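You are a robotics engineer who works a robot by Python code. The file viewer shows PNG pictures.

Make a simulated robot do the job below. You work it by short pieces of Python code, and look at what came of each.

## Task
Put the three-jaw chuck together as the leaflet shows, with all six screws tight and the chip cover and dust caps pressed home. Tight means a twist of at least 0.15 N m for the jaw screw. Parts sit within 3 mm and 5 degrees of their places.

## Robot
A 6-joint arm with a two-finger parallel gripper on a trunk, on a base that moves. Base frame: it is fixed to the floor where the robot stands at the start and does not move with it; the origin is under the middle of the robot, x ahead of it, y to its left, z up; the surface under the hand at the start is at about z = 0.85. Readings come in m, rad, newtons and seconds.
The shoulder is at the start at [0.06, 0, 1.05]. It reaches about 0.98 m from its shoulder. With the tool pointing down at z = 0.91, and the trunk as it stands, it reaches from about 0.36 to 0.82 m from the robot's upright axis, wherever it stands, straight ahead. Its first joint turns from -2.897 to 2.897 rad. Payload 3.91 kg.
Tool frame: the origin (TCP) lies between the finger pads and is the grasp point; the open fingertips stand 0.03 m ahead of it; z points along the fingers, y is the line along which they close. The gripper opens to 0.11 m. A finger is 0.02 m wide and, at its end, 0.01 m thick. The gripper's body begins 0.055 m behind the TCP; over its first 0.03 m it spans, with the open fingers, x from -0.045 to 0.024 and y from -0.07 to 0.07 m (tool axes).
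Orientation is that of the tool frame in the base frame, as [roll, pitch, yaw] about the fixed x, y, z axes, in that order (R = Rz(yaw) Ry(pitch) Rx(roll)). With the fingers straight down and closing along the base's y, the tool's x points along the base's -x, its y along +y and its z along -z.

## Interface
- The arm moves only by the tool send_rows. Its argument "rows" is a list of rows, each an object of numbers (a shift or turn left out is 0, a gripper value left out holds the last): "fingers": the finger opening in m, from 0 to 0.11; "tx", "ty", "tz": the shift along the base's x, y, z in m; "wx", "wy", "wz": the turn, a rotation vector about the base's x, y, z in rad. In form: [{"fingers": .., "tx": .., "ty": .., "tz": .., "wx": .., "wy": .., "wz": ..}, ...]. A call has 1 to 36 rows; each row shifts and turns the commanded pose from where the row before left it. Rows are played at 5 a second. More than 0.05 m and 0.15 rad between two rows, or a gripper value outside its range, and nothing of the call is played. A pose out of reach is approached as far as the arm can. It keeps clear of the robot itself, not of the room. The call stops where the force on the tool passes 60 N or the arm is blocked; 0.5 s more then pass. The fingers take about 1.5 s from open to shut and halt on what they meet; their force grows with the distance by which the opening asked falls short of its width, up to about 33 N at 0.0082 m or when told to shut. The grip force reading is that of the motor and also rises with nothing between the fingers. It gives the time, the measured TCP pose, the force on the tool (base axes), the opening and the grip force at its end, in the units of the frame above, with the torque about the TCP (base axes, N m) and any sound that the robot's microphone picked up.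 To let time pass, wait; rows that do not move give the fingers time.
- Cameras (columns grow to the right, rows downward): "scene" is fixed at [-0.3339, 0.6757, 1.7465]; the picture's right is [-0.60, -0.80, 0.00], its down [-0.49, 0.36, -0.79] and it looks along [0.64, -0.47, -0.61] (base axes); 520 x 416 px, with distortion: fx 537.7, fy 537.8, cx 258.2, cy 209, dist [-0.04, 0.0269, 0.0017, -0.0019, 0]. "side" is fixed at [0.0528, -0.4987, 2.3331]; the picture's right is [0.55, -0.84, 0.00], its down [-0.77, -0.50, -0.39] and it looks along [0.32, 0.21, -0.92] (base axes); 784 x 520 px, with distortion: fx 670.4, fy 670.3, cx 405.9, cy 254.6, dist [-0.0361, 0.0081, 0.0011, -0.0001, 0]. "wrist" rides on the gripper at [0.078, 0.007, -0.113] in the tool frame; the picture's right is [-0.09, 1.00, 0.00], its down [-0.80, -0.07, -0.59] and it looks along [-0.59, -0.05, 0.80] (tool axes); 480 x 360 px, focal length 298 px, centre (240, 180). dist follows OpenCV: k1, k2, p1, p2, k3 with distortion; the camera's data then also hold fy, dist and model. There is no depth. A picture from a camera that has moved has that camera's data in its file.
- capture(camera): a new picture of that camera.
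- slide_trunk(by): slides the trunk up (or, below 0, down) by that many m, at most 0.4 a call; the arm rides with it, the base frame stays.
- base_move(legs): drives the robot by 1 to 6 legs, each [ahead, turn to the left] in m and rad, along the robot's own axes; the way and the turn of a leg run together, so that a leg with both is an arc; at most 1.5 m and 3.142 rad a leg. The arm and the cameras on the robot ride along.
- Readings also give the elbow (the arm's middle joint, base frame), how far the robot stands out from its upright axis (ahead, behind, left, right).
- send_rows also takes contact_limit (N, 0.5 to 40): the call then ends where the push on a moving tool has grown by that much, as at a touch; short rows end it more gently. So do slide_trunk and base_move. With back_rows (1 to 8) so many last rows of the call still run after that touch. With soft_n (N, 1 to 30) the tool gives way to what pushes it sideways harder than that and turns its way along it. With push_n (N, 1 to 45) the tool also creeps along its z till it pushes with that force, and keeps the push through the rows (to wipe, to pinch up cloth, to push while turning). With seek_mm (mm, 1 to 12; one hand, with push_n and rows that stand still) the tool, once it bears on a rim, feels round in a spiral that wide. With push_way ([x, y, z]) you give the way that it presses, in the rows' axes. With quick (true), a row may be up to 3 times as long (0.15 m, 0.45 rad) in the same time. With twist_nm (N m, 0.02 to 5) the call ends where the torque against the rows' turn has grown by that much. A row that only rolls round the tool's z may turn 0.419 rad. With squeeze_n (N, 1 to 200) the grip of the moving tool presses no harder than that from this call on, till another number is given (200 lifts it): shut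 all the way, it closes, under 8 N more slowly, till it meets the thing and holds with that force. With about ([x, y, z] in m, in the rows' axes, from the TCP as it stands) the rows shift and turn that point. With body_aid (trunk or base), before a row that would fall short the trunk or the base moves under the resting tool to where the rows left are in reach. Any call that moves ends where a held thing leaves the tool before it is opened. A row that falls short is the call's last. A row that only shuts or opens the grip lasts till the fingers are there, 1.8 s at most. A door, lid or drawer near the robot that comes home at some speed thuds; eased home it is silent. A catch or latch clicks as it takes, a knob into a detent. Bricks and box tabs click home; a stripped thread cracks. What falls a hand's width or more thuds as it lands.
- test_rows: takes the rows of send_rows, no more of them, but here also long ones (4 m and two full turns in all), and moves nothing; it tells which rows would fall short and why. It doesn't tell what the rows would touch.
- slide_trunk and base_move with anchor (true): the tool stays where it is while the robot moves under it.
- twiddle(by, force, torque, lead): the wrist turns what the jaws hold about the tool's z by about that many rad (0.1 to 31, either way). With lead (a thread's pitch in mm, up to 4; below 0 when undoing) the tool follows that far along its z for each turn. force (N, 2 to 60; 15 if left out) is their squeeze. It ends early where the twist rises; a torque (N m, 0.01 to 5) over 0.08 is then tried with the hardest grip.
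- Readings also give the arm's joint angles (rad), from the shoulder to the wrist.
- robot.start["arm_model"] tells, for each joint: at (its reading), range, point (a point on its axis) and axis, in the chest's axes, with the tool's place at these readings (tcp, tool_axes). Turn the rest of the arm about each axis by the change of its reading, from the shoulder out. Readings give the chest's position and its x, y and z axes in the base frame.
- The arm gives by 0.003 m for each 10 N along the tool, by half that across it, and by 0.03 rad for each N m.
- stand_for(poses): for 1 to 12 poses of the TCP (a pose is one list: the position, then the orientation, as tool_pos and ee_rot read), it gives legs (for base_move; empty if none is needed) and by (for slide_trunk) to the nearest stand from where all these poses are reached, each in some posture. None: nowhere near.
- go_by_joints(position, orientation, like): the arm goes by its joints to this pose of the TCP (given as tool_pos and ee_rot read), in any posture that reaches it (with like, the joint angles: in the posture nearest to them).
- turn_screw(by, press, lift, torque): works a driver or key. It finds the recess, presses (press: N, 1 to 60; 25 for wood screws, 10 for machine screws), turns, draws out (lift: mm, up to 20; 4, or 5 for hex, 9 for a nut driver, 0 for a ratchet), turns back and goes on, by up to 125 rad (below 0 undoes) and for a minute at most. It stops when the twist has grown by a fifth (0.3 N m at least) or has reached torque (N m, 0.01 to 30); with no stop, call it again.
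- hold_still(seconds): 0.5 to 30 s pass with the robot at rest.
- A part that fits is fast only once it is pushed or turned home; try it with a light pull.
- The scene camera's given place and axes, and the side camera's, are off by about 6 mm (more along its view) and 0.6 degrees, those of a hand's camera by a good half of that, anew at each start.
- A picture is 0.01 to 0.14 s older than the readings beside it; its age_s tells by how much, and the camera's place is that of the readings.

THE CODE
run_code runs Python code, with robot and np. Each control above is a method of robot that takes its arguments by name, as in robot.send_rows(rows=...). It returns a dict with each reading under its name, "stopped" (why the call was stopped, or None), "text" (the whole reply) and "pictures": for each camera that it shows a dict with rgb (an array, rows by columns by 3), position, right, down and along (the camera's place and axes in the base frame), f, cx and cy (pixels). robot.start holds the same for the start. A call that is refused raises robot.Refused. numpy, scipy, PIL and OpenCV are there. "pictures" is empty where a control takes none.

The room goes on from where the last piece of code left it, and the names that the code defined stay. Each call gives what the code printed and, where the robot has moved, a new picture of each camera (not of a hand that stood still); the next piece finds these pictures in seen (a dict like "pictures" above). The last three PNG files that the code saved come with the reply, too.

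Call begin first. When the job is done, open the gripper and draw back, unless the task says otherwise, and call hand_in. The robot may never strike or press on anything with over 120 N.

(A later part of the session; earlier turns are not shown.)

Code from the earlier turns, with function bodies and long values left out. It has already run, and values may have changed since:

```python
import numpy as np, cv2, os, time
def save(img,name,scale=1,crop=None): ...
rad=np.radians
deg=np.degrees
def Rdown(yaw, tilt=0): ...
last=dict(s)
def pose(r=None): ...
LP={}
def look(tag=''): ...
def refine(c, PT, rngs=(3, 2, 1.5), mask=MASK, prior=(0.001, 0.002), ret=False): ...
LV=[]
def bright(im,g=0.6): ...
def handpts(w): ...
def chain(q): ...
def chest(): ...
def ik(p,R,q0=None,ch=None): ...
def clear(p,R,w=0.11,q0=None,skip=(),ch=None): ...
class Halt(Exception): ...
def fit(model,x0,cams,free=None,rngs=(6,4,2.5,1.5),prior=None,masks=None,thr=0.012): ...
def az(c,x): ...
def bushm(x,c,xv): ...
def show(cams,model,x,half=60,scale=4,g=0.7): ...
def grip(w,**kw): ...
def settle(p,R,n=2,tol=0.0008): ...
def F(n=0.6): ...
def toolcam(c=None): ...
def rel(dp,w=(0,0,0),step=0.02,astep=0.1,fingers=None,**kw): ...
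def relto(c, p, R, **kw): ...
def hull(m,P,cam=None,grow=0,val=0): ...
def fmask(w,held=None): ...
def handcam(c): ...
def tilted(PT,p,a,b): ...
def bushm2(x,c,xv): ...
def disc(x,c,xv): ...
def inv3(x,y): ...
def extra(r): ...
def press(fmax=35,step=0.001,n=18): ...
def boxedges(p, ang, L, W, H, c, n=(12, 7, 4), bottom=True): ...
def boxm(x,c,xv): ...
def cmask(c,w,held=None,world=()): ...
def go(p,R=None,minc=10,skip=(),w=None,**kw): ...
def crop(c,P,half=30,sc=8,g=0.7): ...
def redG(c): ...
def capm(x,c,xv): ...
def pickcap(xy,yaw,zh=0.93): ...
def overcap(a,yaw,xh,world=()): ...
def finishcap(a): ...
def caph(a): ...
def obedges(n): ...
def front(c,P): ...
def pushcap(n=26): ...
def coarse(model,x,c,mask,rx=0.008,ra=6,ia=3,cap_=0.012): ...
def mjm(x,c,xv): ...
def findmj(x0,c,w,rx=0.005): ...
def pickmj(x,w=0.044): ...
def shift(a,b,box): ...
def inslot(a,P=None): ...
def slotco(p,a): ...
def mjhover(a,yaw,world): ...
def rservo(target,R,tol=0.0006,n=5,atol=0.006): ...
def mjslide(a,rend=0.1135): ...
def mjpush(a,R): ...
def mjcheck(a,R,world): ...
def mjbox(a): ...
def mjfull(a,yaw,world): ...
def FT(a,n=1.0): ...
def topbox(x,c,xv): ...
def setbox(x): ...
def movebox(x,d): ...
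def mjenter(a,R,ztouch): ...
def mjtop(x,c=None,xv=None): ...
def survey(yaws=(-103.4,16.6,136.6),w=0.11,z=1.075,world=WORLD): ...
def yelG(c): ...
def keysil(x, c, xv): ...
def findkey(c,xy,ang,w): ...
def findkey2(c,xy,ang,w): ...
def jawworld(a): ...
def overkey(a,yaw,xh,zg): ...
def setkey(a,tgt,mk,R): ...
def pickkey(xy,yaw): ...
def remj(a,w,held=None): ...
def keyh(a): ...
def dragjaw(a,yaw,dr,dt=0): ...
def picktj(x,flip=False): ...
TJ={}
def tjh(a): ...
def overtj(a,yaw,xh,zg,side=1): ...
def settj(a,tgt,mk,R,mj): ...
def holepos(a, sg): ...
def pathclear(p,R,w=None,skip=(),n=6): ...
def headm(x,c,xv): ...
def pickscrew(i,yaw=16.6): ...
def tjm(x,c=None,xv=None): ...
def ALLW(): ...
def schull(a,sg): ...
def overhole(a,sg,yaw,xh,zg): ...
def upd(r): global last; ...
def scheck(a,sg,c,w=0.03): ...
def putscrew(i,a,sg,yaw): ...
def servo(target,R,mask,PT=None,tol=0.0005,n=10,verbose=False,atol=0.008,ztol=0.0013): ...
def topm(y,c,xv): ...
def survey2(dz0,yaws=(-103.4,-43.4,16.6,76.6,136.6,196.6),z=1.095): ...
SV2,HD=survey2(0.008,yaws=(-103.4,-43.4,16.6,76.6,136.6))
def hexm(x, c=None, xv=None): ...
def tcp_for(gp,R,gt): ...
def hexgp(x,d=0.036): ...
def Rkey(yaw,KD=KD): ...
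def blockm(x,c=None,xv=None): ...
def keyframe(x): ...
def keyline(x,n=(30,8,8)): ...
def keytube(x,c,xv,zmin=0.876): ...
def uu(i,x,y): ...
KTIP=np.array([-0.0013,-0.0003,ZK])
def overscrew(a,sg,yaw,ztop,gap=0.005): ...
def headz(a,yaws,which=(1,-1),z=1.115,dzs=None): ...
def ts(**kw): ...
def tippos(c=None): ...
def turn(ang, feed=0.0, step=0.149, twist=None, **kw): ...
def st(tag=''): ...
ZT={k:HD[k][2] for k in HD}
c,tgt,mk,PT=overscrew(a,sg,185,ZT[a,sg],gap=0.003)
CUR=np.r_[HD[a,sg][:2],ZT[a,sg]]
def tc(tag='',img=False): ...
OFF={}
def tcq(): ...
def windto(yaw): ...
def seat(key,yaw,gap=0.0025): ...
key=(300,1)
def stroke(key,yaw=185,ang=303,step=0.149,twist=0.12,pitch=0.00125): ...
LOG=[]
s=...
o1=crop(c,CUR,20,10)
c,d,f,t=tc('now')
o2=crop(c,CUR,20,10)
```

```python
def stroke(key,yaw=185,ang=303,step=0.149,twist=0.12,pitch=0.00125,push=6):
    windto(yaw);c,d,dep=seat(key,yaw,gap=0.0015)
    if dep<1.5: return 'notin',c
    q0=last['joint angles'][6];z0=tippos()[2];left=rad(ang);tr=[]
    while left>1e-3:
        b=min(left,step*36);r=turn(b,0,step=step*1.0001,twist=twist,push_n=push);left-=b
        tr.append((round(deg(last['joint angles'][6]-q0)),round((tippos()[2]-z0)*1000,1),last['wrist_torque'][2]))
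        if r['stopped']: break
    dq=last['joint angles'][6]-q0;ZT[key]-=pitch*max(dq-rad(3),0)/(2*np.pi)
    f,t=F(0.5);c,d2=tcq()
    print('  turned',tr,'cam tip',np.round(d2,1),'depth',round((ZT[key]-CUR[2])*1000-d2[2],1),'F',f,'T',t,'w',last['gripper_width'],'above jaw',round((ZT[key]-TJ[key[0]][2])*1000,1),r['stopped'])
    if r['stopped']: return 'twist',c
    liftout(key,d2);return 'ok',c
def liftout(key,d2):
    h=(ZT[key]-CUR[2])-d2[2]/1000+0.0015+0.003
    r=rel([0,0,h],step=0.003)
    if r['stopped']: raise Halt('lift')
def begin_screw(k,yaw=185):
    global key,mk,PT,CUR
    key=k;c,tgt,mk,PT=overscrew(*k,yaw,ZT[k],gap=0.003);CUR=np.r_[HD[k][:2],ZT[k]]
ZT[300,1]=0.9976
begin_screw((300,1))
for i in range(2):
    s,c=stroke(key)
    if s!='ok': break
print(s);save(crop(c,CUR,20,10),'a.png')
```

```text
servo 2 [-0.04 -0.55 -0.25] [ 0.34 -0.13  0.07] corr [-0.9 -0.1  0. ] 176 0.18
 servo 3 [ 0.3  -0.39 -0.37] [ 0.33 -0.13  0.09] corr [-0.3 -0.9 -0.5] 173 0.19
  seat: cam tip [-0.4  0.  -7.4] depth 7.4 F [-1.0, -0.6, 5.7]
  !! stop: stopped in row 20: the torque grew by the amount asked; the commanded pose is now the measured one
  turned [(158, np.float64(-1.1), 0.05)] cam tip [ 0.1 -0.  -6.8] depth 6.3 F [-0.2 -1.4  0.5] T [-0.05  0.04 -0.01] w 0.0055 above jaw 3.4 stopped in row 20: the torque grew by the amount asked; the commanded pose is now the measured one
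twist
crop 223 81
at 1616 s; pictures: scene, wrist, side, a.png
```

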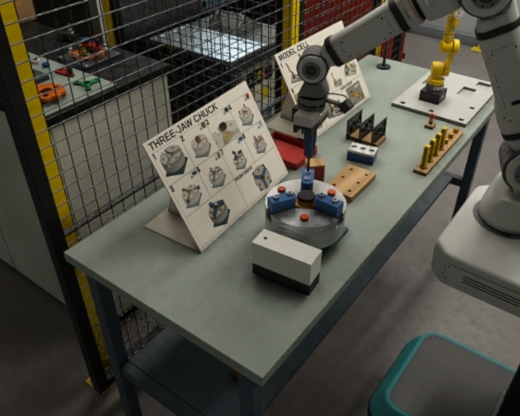

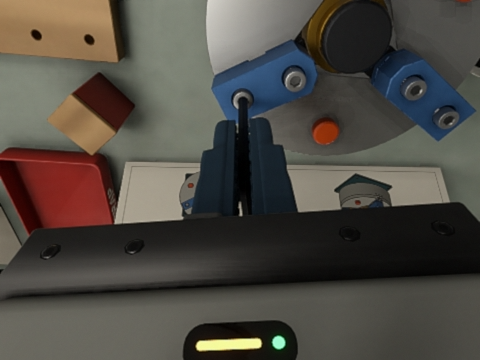

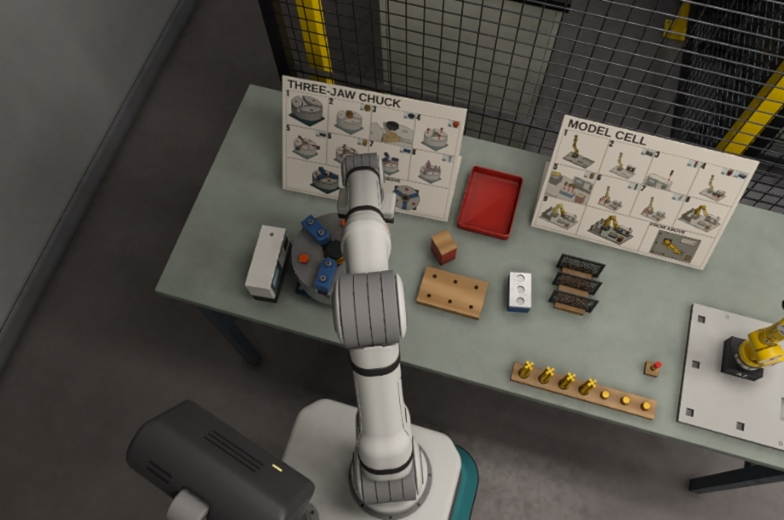

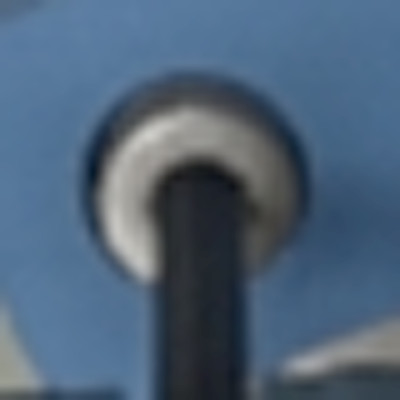

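```python
def creep(n=12,dang=2,stop=0.22,push=None):
    q0=last['joint angles'][6];out=[]
    for i in range(n):
        kw={'push_n':push} if push else {}
        turn(rad(dang),0,step=0.04,**kw);f,t=F(0.8);out.append((round(deg(last['joint angles'][6]-q0),1),t[2]))
        print('  ',out[-1],'F',f,'T',t,'w',last['gripper_width'])
        if abs(t[2])>=stop: break
    return out
o=creep(10,2,0.2,push=5)
```

```text
(np.float64(1.7), np.float64(0.08)) F [-0.3  0.1  2. ] T [-0.01  0.    0.08] w 0.0055
   (np.float64(3.6), np.float64(0.12)) F [ 0.9 -1.   4.8] T [-0.08 -0.05  0.12] w 0.0055
   (np.float64(5.6), np.float64(0.12)) F [0.1 1.2 4.8] T [-0.03  0.04  0.12] w 0.0055
   (np.float64(8.1), np.float64(0.11)) F [ 1.2 -2.   4.2] T [-0.13 -0.13  0.11] w 0.0055
   (np.float64(10.1), np.float64(0.1)) F [ 0.8 -2.2  1.8] T [-0.1  -0.14  0.1 ] w 0.0055
   (np.float64(12.3), np.float64(0.11)) F [ 2.1 -2.2  5.2] T [-0.12 -0.06  0.11] w 0.0055
   (np.float64(13.6), np.float64(0.11)) F [ 0.9 -1.2  5.4] T [-0.12 -0.02  0.11] w 0.0055
   (np.float64(16.0), np.float64(0.11)) F [ 1.2 -1.5  5.4] T [-0.08 -0.06  0.11] w 0.0055
   (np.float64(18.0), np.float64(0.08)) F [ 1.1 -0.1  4.1] T [-0.11 -0.07  0.08] w 0.0055
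   (np.float64(19.9), np.float64(0.14)) F [ 0.7 -1.   5.1] T [-0.09 -0.01  0.14] w 0.0055
at 1630 s; pictures: scene, wrist, side
```

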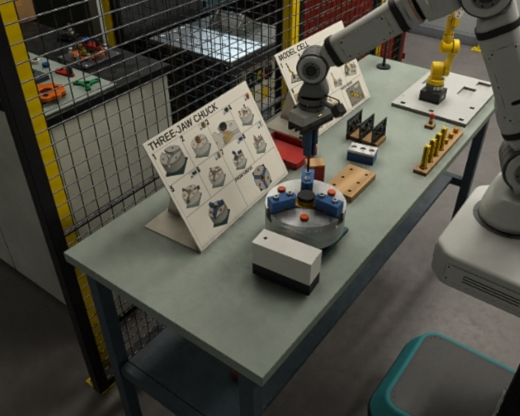

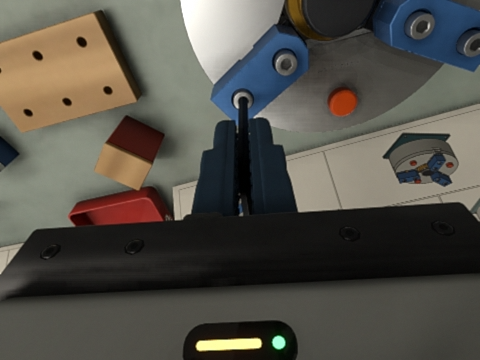

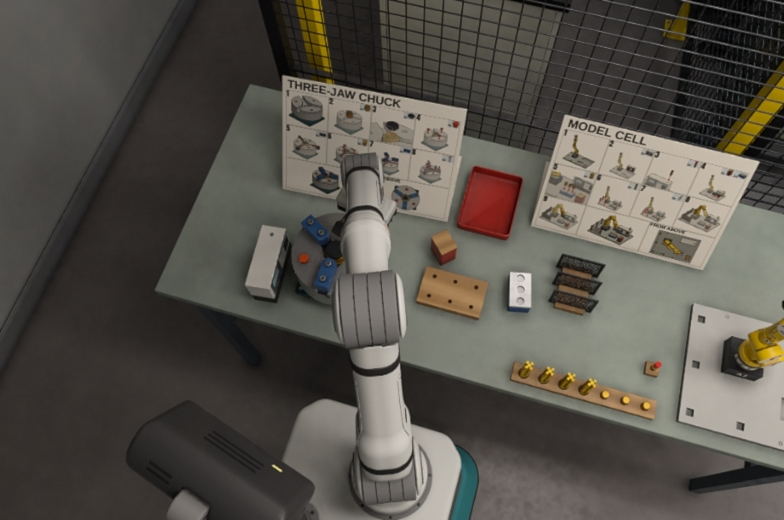

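```python
c0,d,f,t=tc('before')
o=creep(10,5,0.2,push=5)
c,d,f,t=tc('after')
save(np.hstack([bright(cv2.resize(x['rgb'][70:230,190:300],None,fx=5,fy=5,interpolation=cv2.INTER_CUBIC),0.6) for x in (LOG[-6],c0,c)]),'a.png')
```

```text
before cam tip [ 0.  -0.3 -6.8] read [ 0.9  0.4 -7.5] yaw 6.8 lean [0.  0.1] q7 0.552 F [ 0.9 -0.4  4.8] T [-0.13 -0.04  0.14] n 197 0.27
   (np.float64(5.0), np.float64(0.2)) F [ 1.1 -2.8  5.4] T [-0.18 -0.03  0.2 ] w 0.0055
after cam tip [-0.  -0.3 -6.8] read [ 0.  -0.2 -8.1] yaw 2.0 lean [0.3 0.2] q7 0.641 F [-0.3 -3.2  5.5] T [-0.2  -0.04  0.21] n 175 0.26
at 1634 s; pictures: scene, wrist, side, a.png
```

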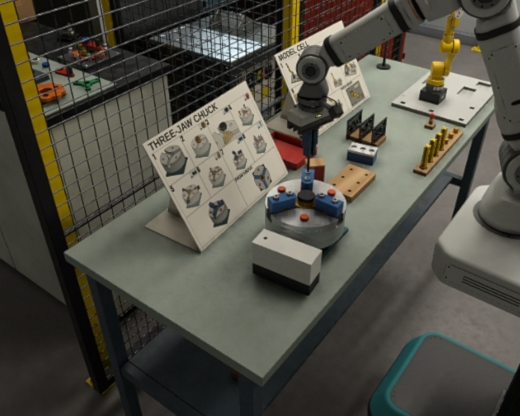

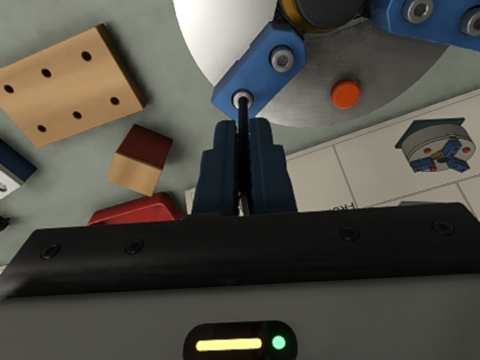

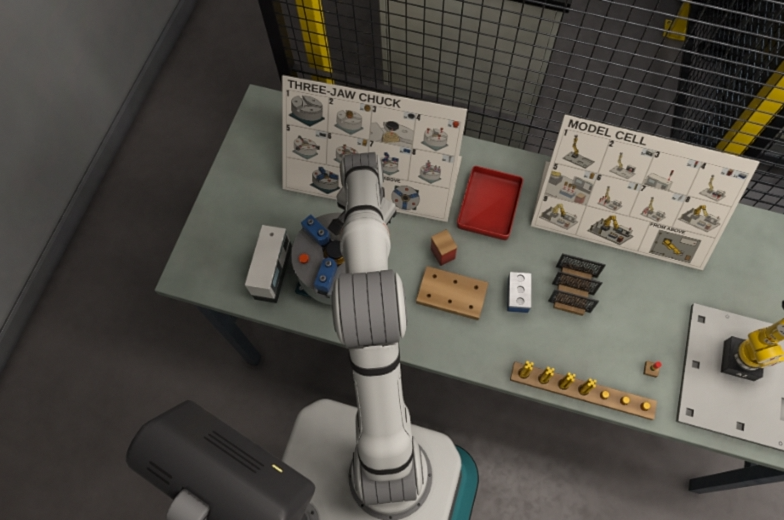

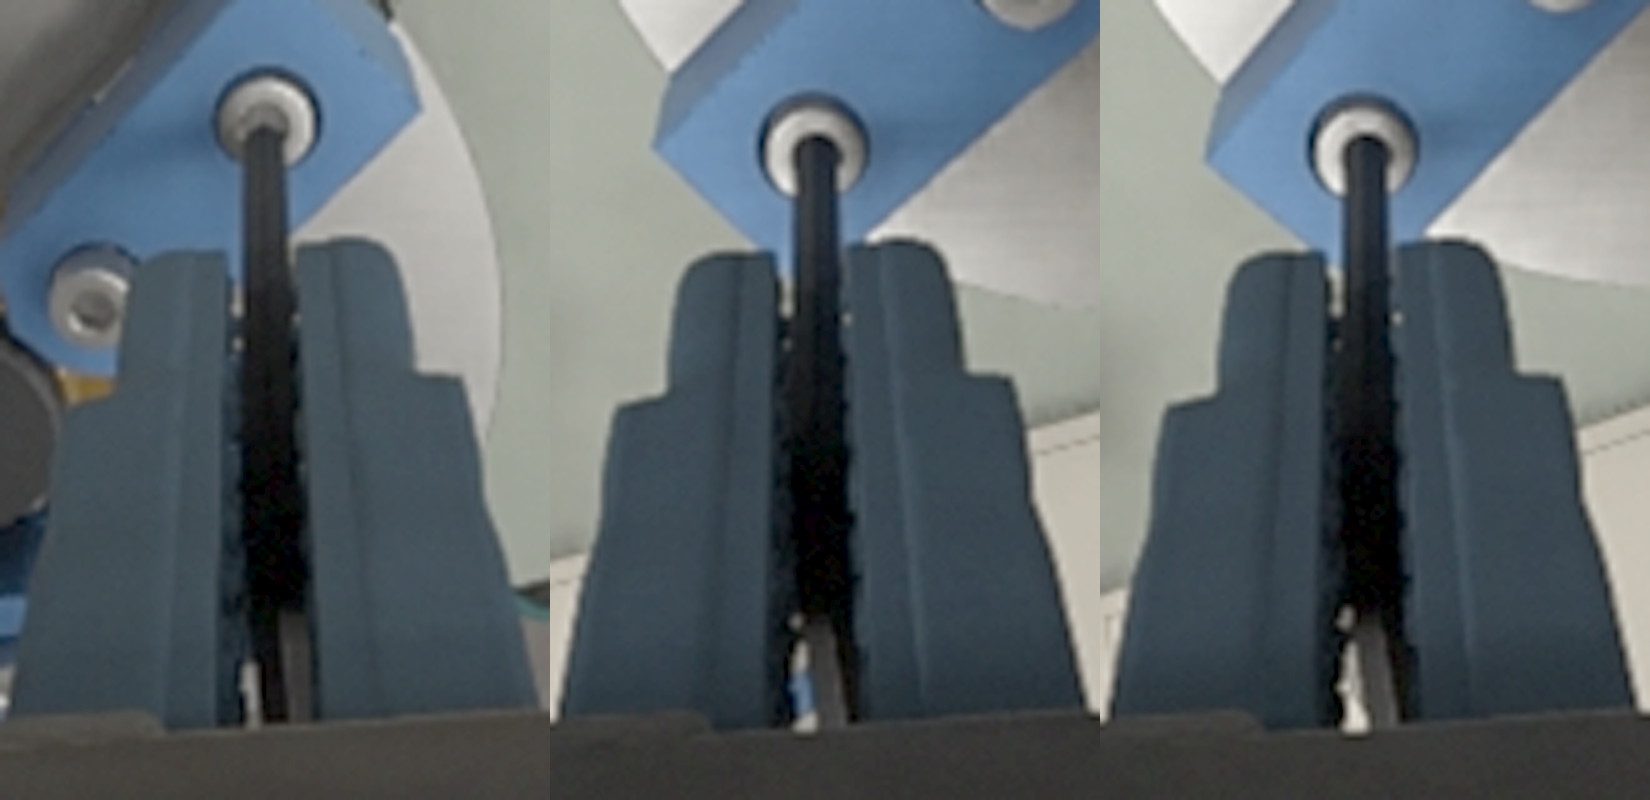

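```python
o=creep(3,1.5,0.25,push=5)
c1,d,f,t=tc('tight')
for i in range(8):
    turn(-rad(2),0,step=0.04);f,t=F(0.6);print(last['joint angles'][6],f,t)
    if t[2]<0.03: break
c2,d,f,t=tc('unloaded')
ZT[key]=0.9971
liftout(key,d);c3,d,f,t=tc('out')
save(np.hstack([bright(cv2.resize(x['rgb'][70:230,190:300],None,fx=5,fy=5,interpolation=cv2.INTER_CUBIC),0.6) for x in (c1,c2,c3)]),'b.png')
res=headz(300,(0,100,185))
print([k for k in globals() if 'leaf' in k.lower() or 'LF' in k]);import os;print(os.getcwd(),sorted(os.listdir('.'))[:80])
```

```text
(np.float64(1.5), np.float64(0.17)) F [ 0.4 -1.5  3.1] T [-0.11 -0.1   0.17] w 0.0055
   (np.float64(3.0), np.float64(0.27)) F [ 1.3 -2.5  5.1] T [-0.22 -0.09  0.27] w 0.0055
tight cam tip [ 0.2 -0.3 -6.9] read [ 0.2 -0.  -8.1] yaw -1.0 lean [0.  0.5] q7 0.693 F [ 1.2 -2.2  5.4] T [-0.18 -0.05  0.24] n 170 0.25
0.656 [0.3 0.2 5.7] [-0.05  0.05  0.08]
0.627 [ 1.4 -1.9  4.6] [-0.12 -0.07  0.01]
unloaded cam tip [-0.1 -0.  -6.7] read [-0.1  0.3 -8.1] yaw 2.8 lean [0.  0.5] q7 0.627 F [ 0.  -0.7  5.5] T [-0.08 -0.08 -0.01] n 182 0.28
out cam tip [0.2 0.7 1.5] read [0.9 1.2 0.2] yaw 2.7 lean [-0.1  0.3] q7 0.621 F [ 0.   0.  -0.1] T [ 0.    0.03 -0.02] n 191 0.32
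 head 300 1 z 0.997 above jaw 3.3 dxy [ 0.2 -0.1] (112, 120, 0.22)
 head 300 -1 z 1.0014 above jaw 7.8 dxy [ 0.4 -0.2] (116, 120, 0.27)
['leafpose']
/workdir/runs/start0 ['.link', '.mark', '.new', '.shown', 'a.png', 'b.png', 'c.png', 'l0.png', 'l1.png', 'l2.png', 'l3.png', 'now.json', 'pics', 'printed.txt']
at 1652 s; pictures: scene, wrist, side, b.png, a.png
```

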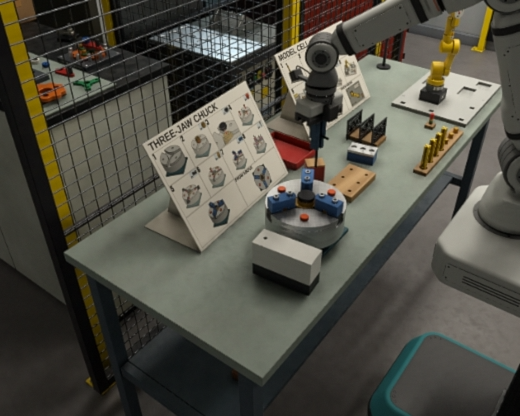

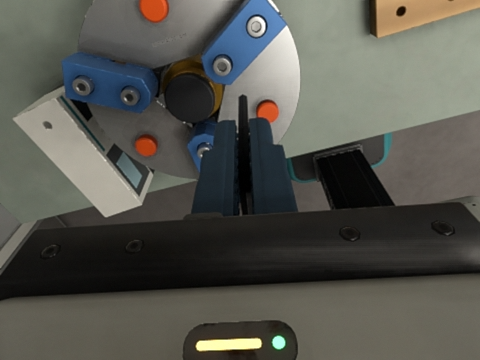

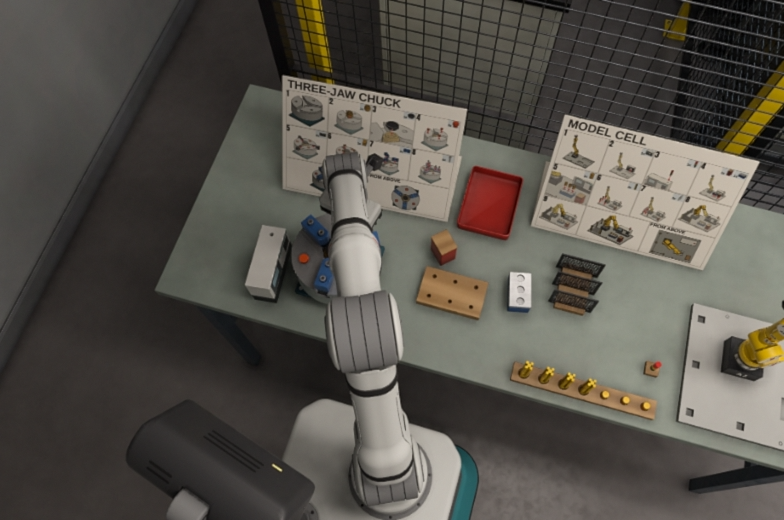

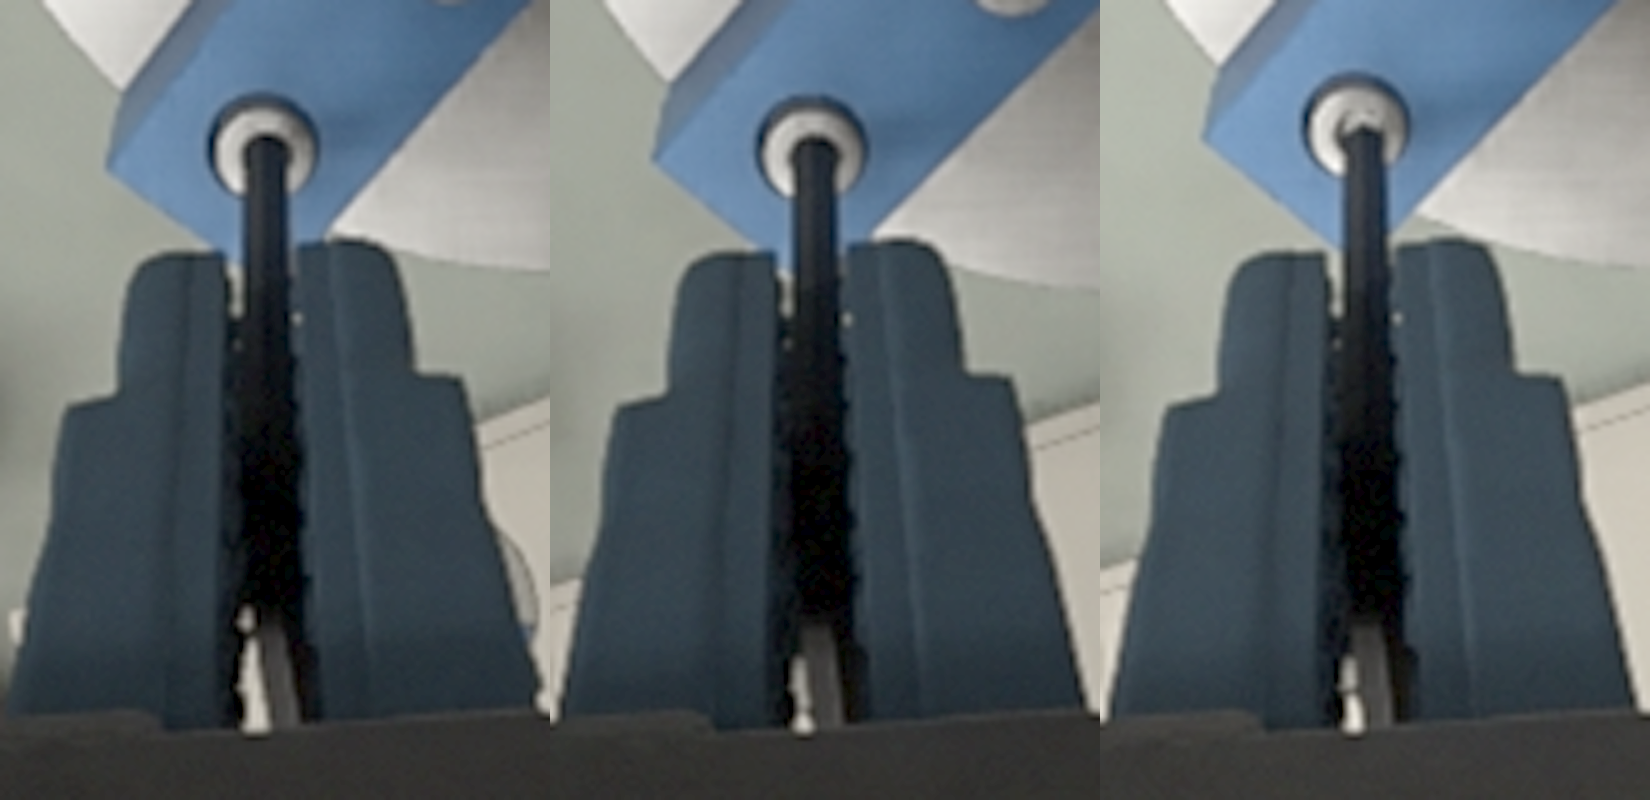

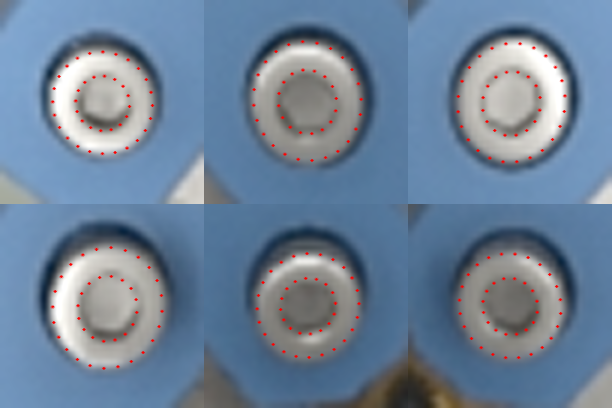

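```python
def touch(xy,z0,yaw=185):
    R=Rdown(yaw);tgt=np.r_[xy,z0]-R@KTIP
    go([tgt[0],tgt[1],max(pose()[0][2],tgt[2])],R,step=0.01);go(tgt,R,step=0.005);c=servo(tgt,R,mk,PT,tol=0.0006)
    for i in range(4):
        r=upd(robot.send_rows(rows=[{'tz':0.0}]*8,push_n=3))
        if last['contact_force'][2]>2: break
    f,t=F(0.6);zs=[tippos(refine(look(),PT,mask=mk))[2] for _ in range(1)];print('touch z cam',round(zs[0],4),'read',round(tippos()[2],4),f)
    rel([0,0,0.011],step=0.003);return zs[0]
er,et=inslot(300)
mid=(HD[300,1]+HD[300,-1])[:2]/2
z1=touch(mid,0.998)
z2=touch(HD[300,1][:2]-er[:2]*0.0055,0.999)
print('head above jaw by touch',round((z2-z1)*1000,1))
go([*pose()[0][:2],1.105],step=0.005)
from PIL import Image
print([Image.open(f'l{i}.png').size for i in range(4)])
```

```text
servo 3 [-0.26 -0.42 -0.46] [ 0.08 -0.1  -0.06] corr [-0.7 -1.2 -0.3] 225 0.19
touch z cam 0.9926 read 0.9922 [-0.7 -0.1  1.8]
 servo 2 [-0.49  0.28 -0.08] [ 0.06 -0.02 -0.02] corr [ 0.  -1.2 -0.2] 201 0.21
touch z cam 0.9953 read 0.9943 [-0.9  0.1  4.5]
head above jaw by touch 2.7
[(1440, 690), (1440, 690), (1520, 760), (1520, 760)]
at 1672 s; pictures: scene, wrist, side
```

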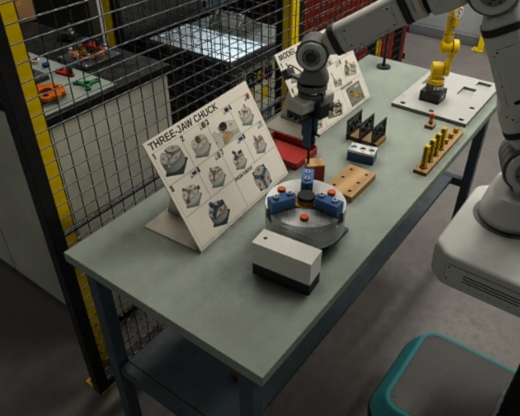

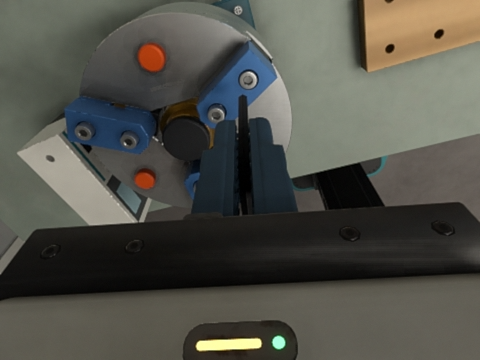

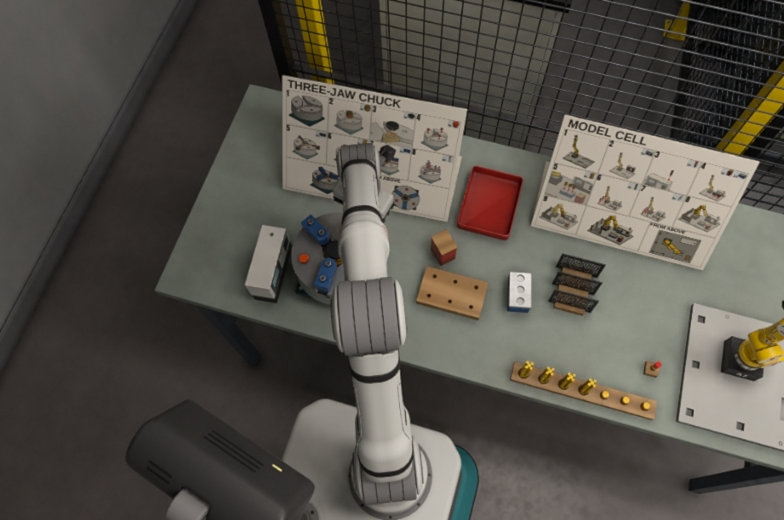

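View /workdir/runs/start0/l3.png

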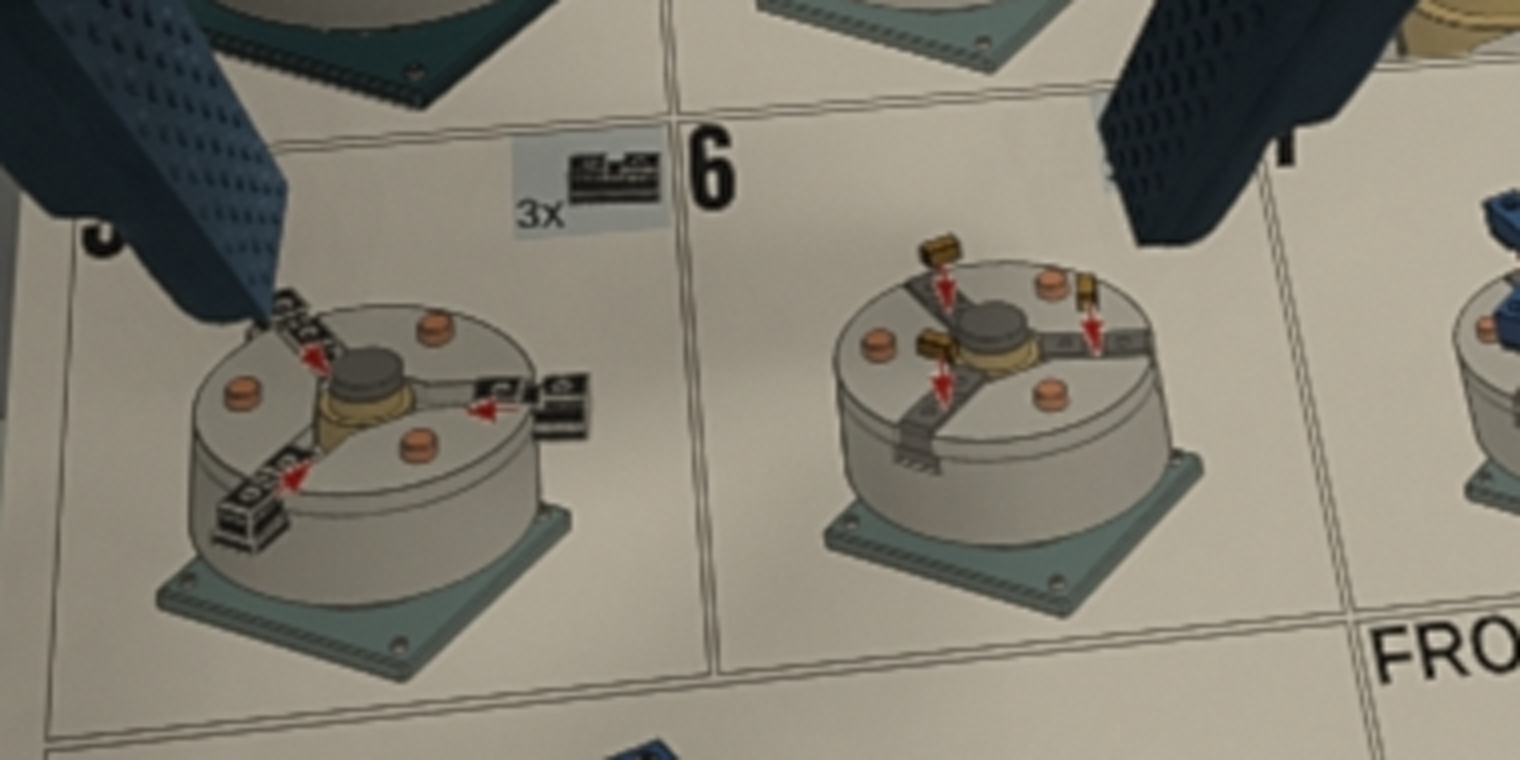

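View /workdir/runs/start0/l2.png

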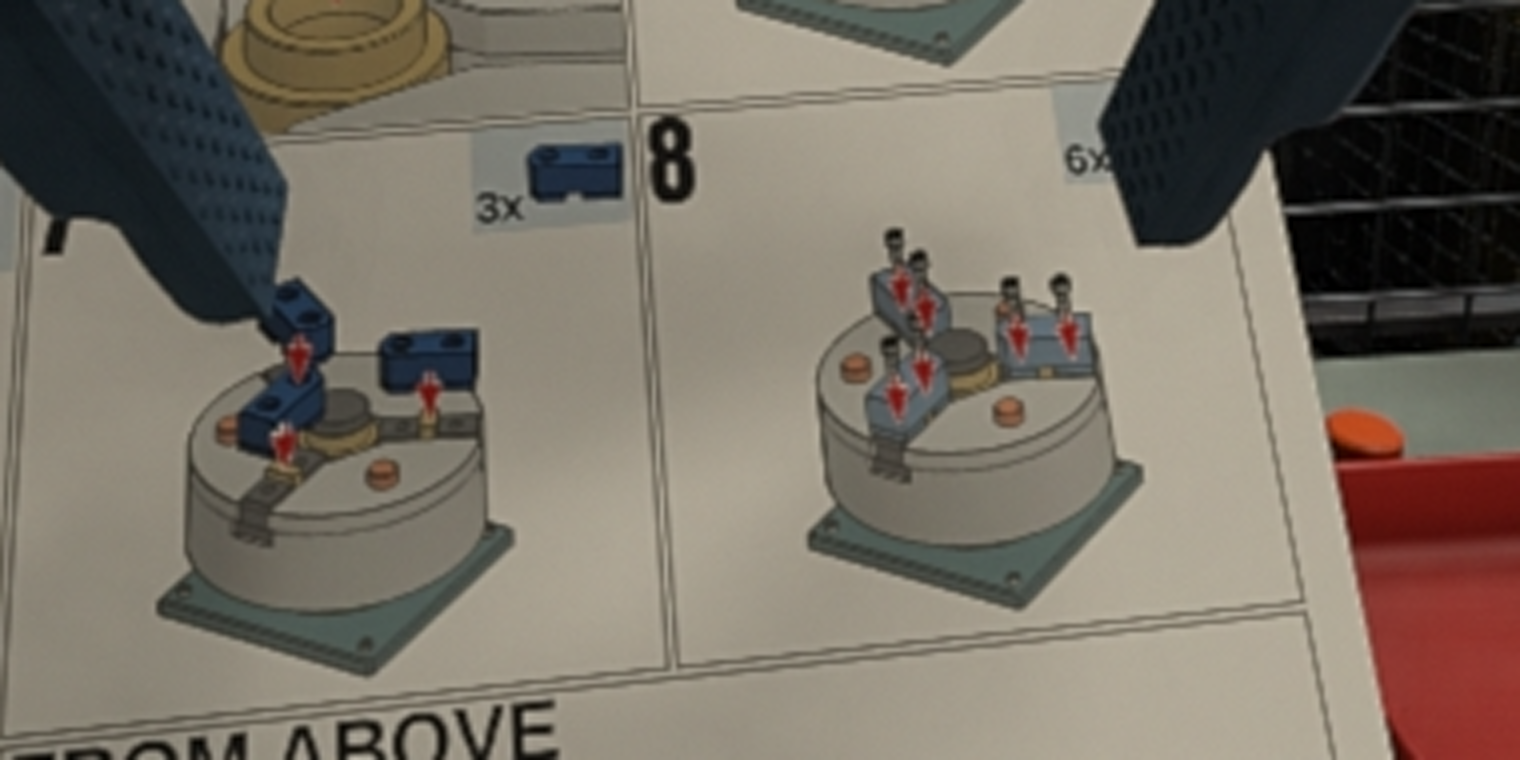

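View /workdir/runs/start0/l1.png

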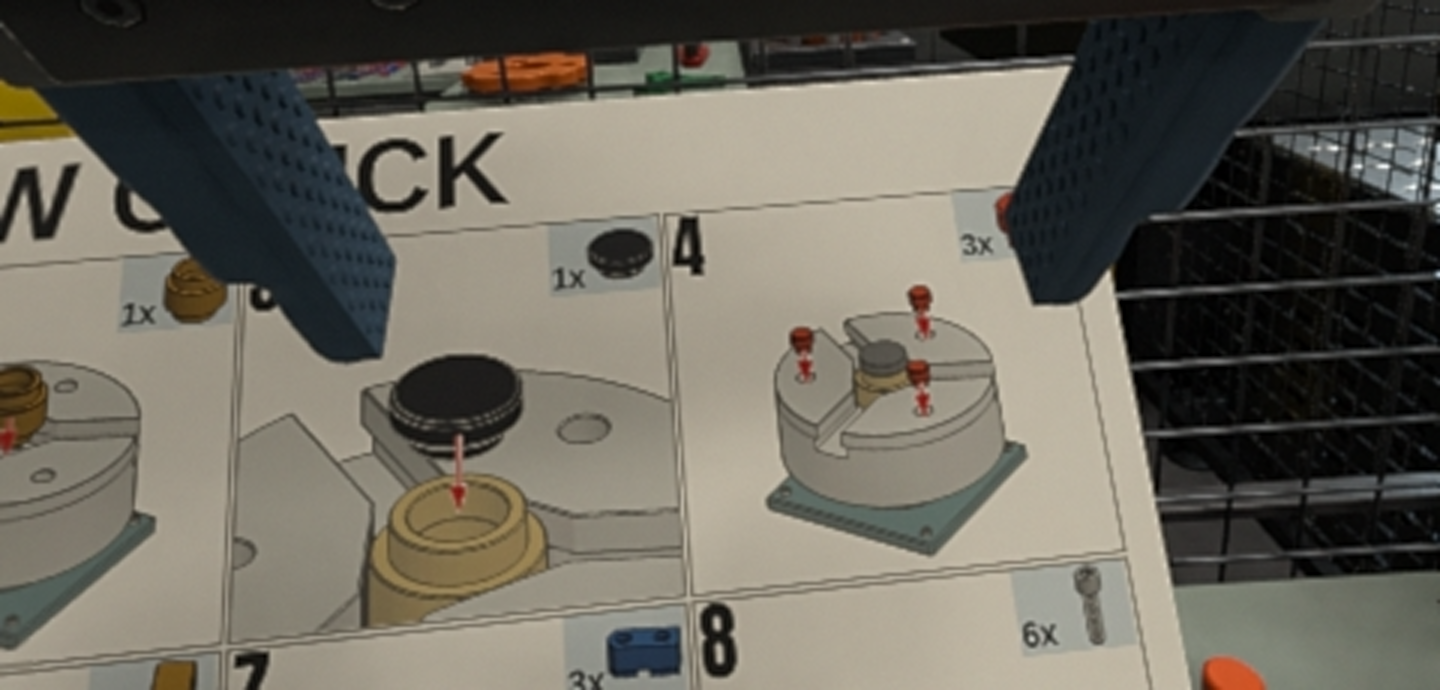

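View /workdir/runs/start0/l0.png

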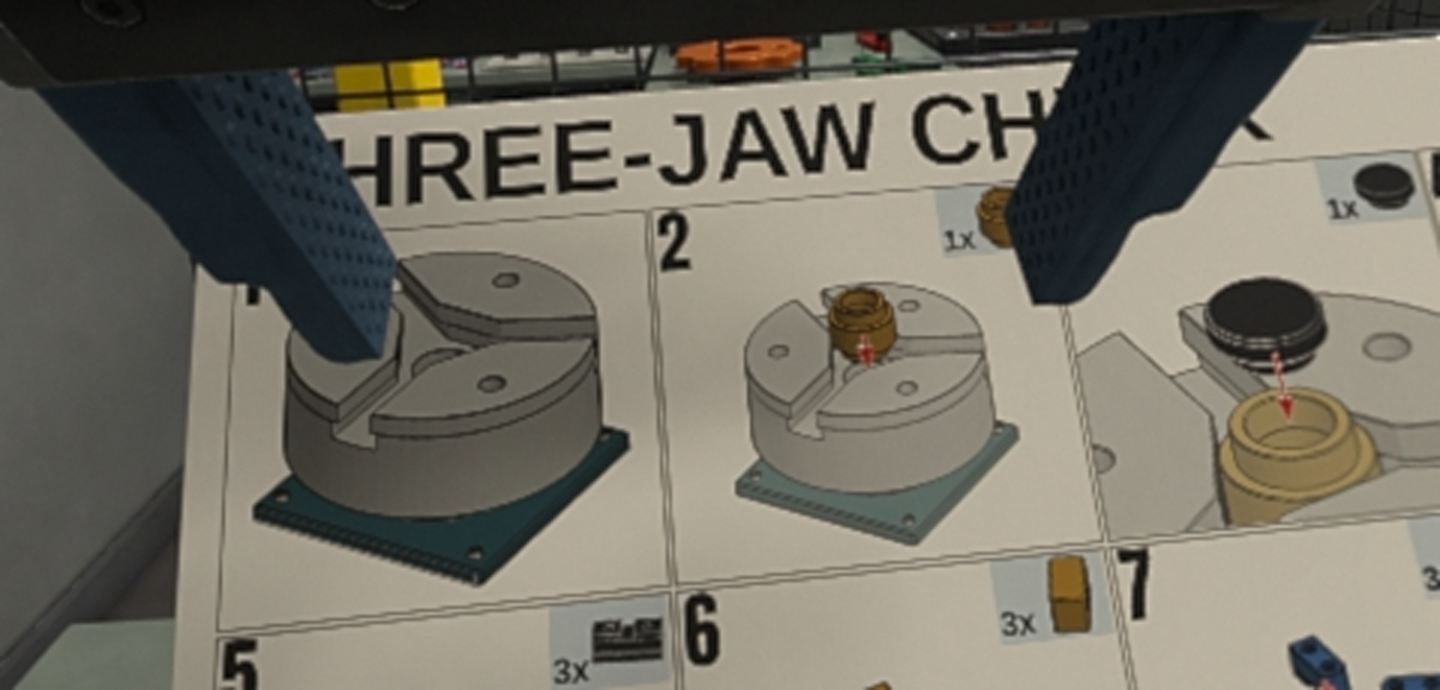

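```python
def desc(v):
    if isinstance(v,dict) and 'rgb' in v: return ('pic',v.get('tag'),v['rgb'].shape)
    if isinstance(v,dict): return {k:desc(x) for k,x in list(v.items())[:8]}
    if isinstance(v,(list,tuple)): return [desc(x) for x in v[:10]]
    return type(v).__name__
for n in ['LP','LV','SL','R2','ims','ims_']: print(n,desc(globals()[n]))
pics=[x for x in LV if isinstance(x,dict) and 'rgb' in x]
if pics:
    while len(pics)%3: pics.append(pics[-1])
    save(np.vstack([np.hstack([bright(x['rgb'],0.7) for x in pics[i:i+3]]) for i in range(0,len(pics),3)]),'a.png')
```

```text
LP {0: ('pic', None, (360, 480, 3)), 1: ('pic', None, (360, 480, 3)), 2: ('pic', None, (360, 480, 3)), 3: ('pic', None, (360, 480, 3)), 4: ('pic', None, (360, 480, 3)), 5: ('pic', None, (360, 480, 3))}
LV [('pic', None, (360, 480, 3)), ('pic', None, (360, 480, 3)), ('pic', None, (360, 480, 3)), ('pic', None, (360, 480, 3)), ('pic', None, (360, 480, 3)), ('pic', None, (360, 480, 3))]
SL [('pic', None, (360, 480, 3)), ('pic', None, (360, 480, 3))]
R2 ('pic', None, (360, 480, 3))
ims [('pic', None, (360, 480, 3)), ('pic', None, (360, 480, 3)), ('pic', None, (360, 480, 3)), ('pic', None, (360, 480, 3)), ('pic', None, (360, 480, 3)), ('pic', None, (360, 480, 3)), ('pic', None, (360, 480, 3))]
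ims_ ['ndarray', 'ndarray', 'ndarray']
at 1672 s; pictures: a.png
```

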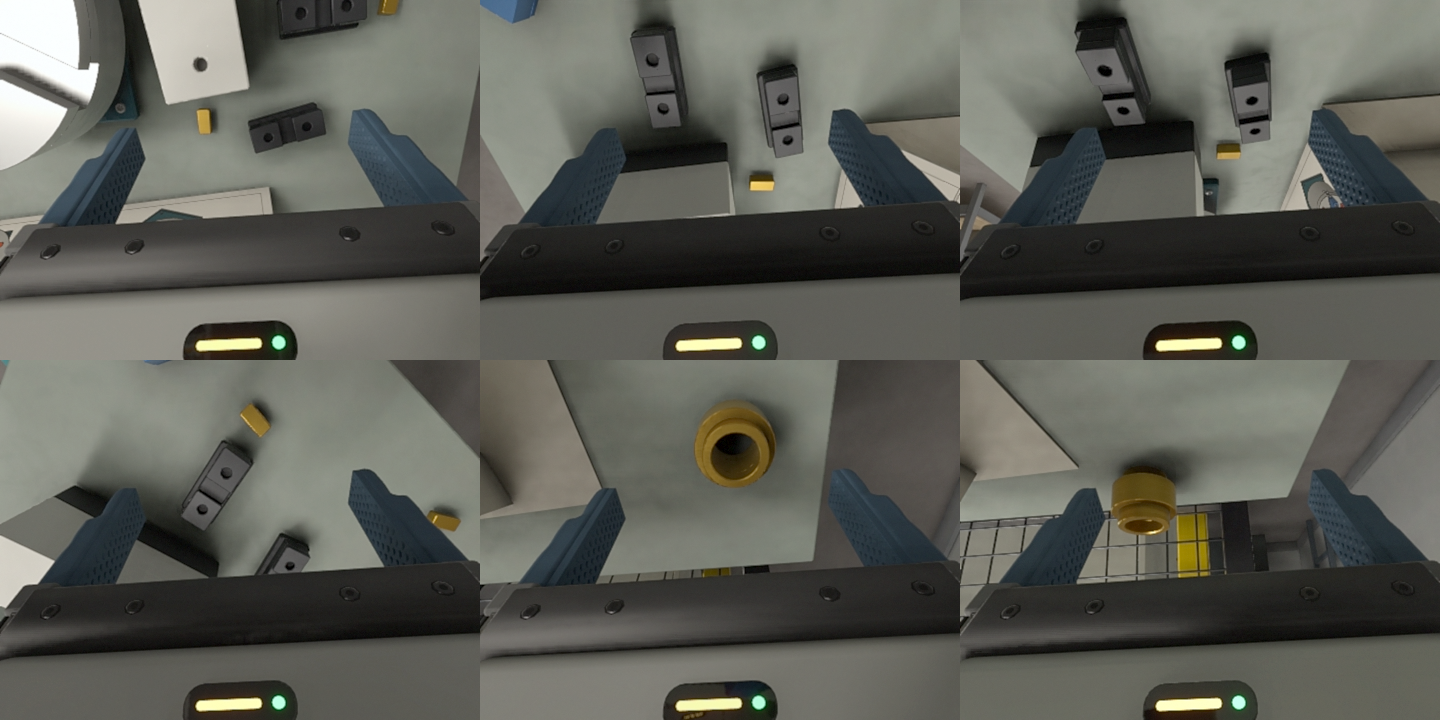

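```python
pics=[LP[i] for i in range(6)]
save(np.vstack([np.hstack([bright(np.ascontiguousarray(x['rgb'][::-1,::-1]),0.7) for x in pics[i:i+3]]) for i in range(0,6,3)]),'a.png')
```

```text
at 1672 s; pictures: a.png
```

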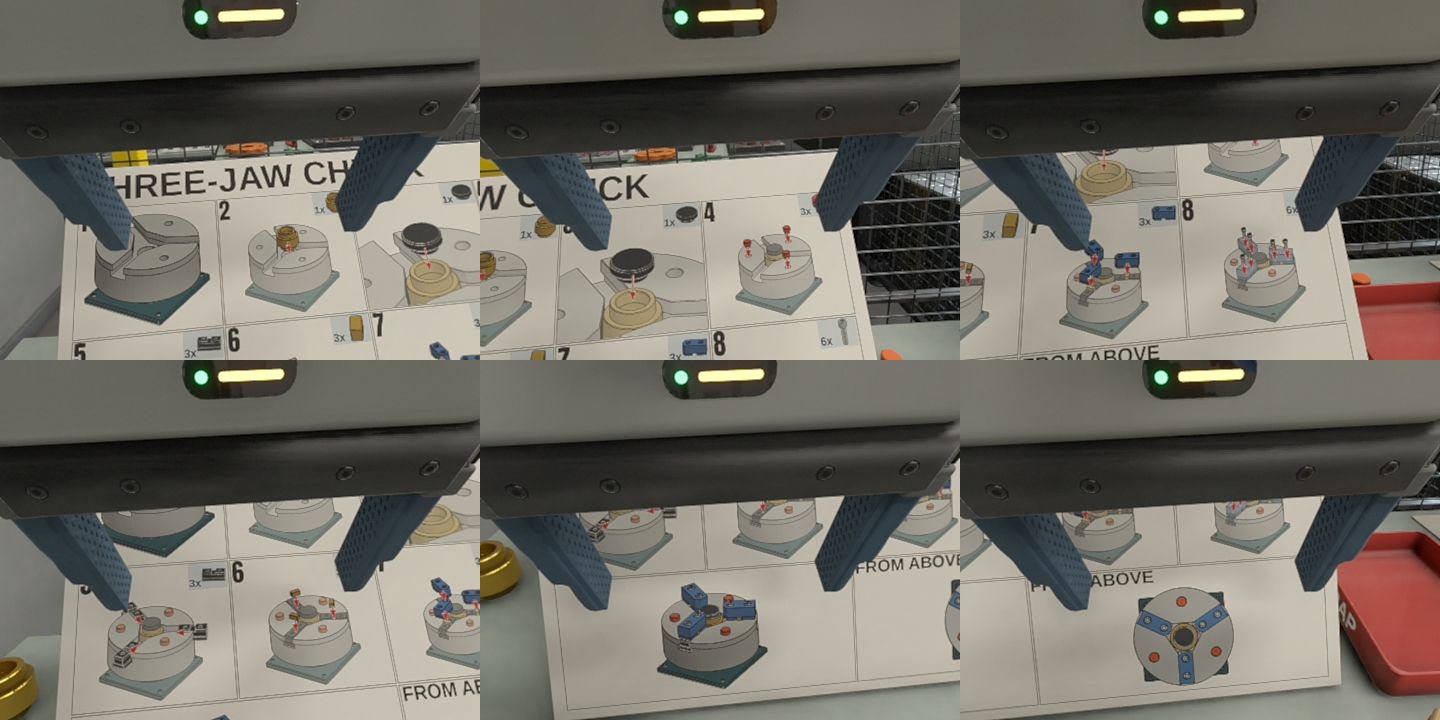

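```python
im=np.ascontiguousarray(LP[4]['rgb'][::-1,::-1])
save(bright(cv2.resize(im[215:300,180:295],None,fx=12,fy=12,interpolation=cv2.INTER_LANCZOS4),0.7),'a.png')
```

```text
at 1672 s; pictures: a.png
```

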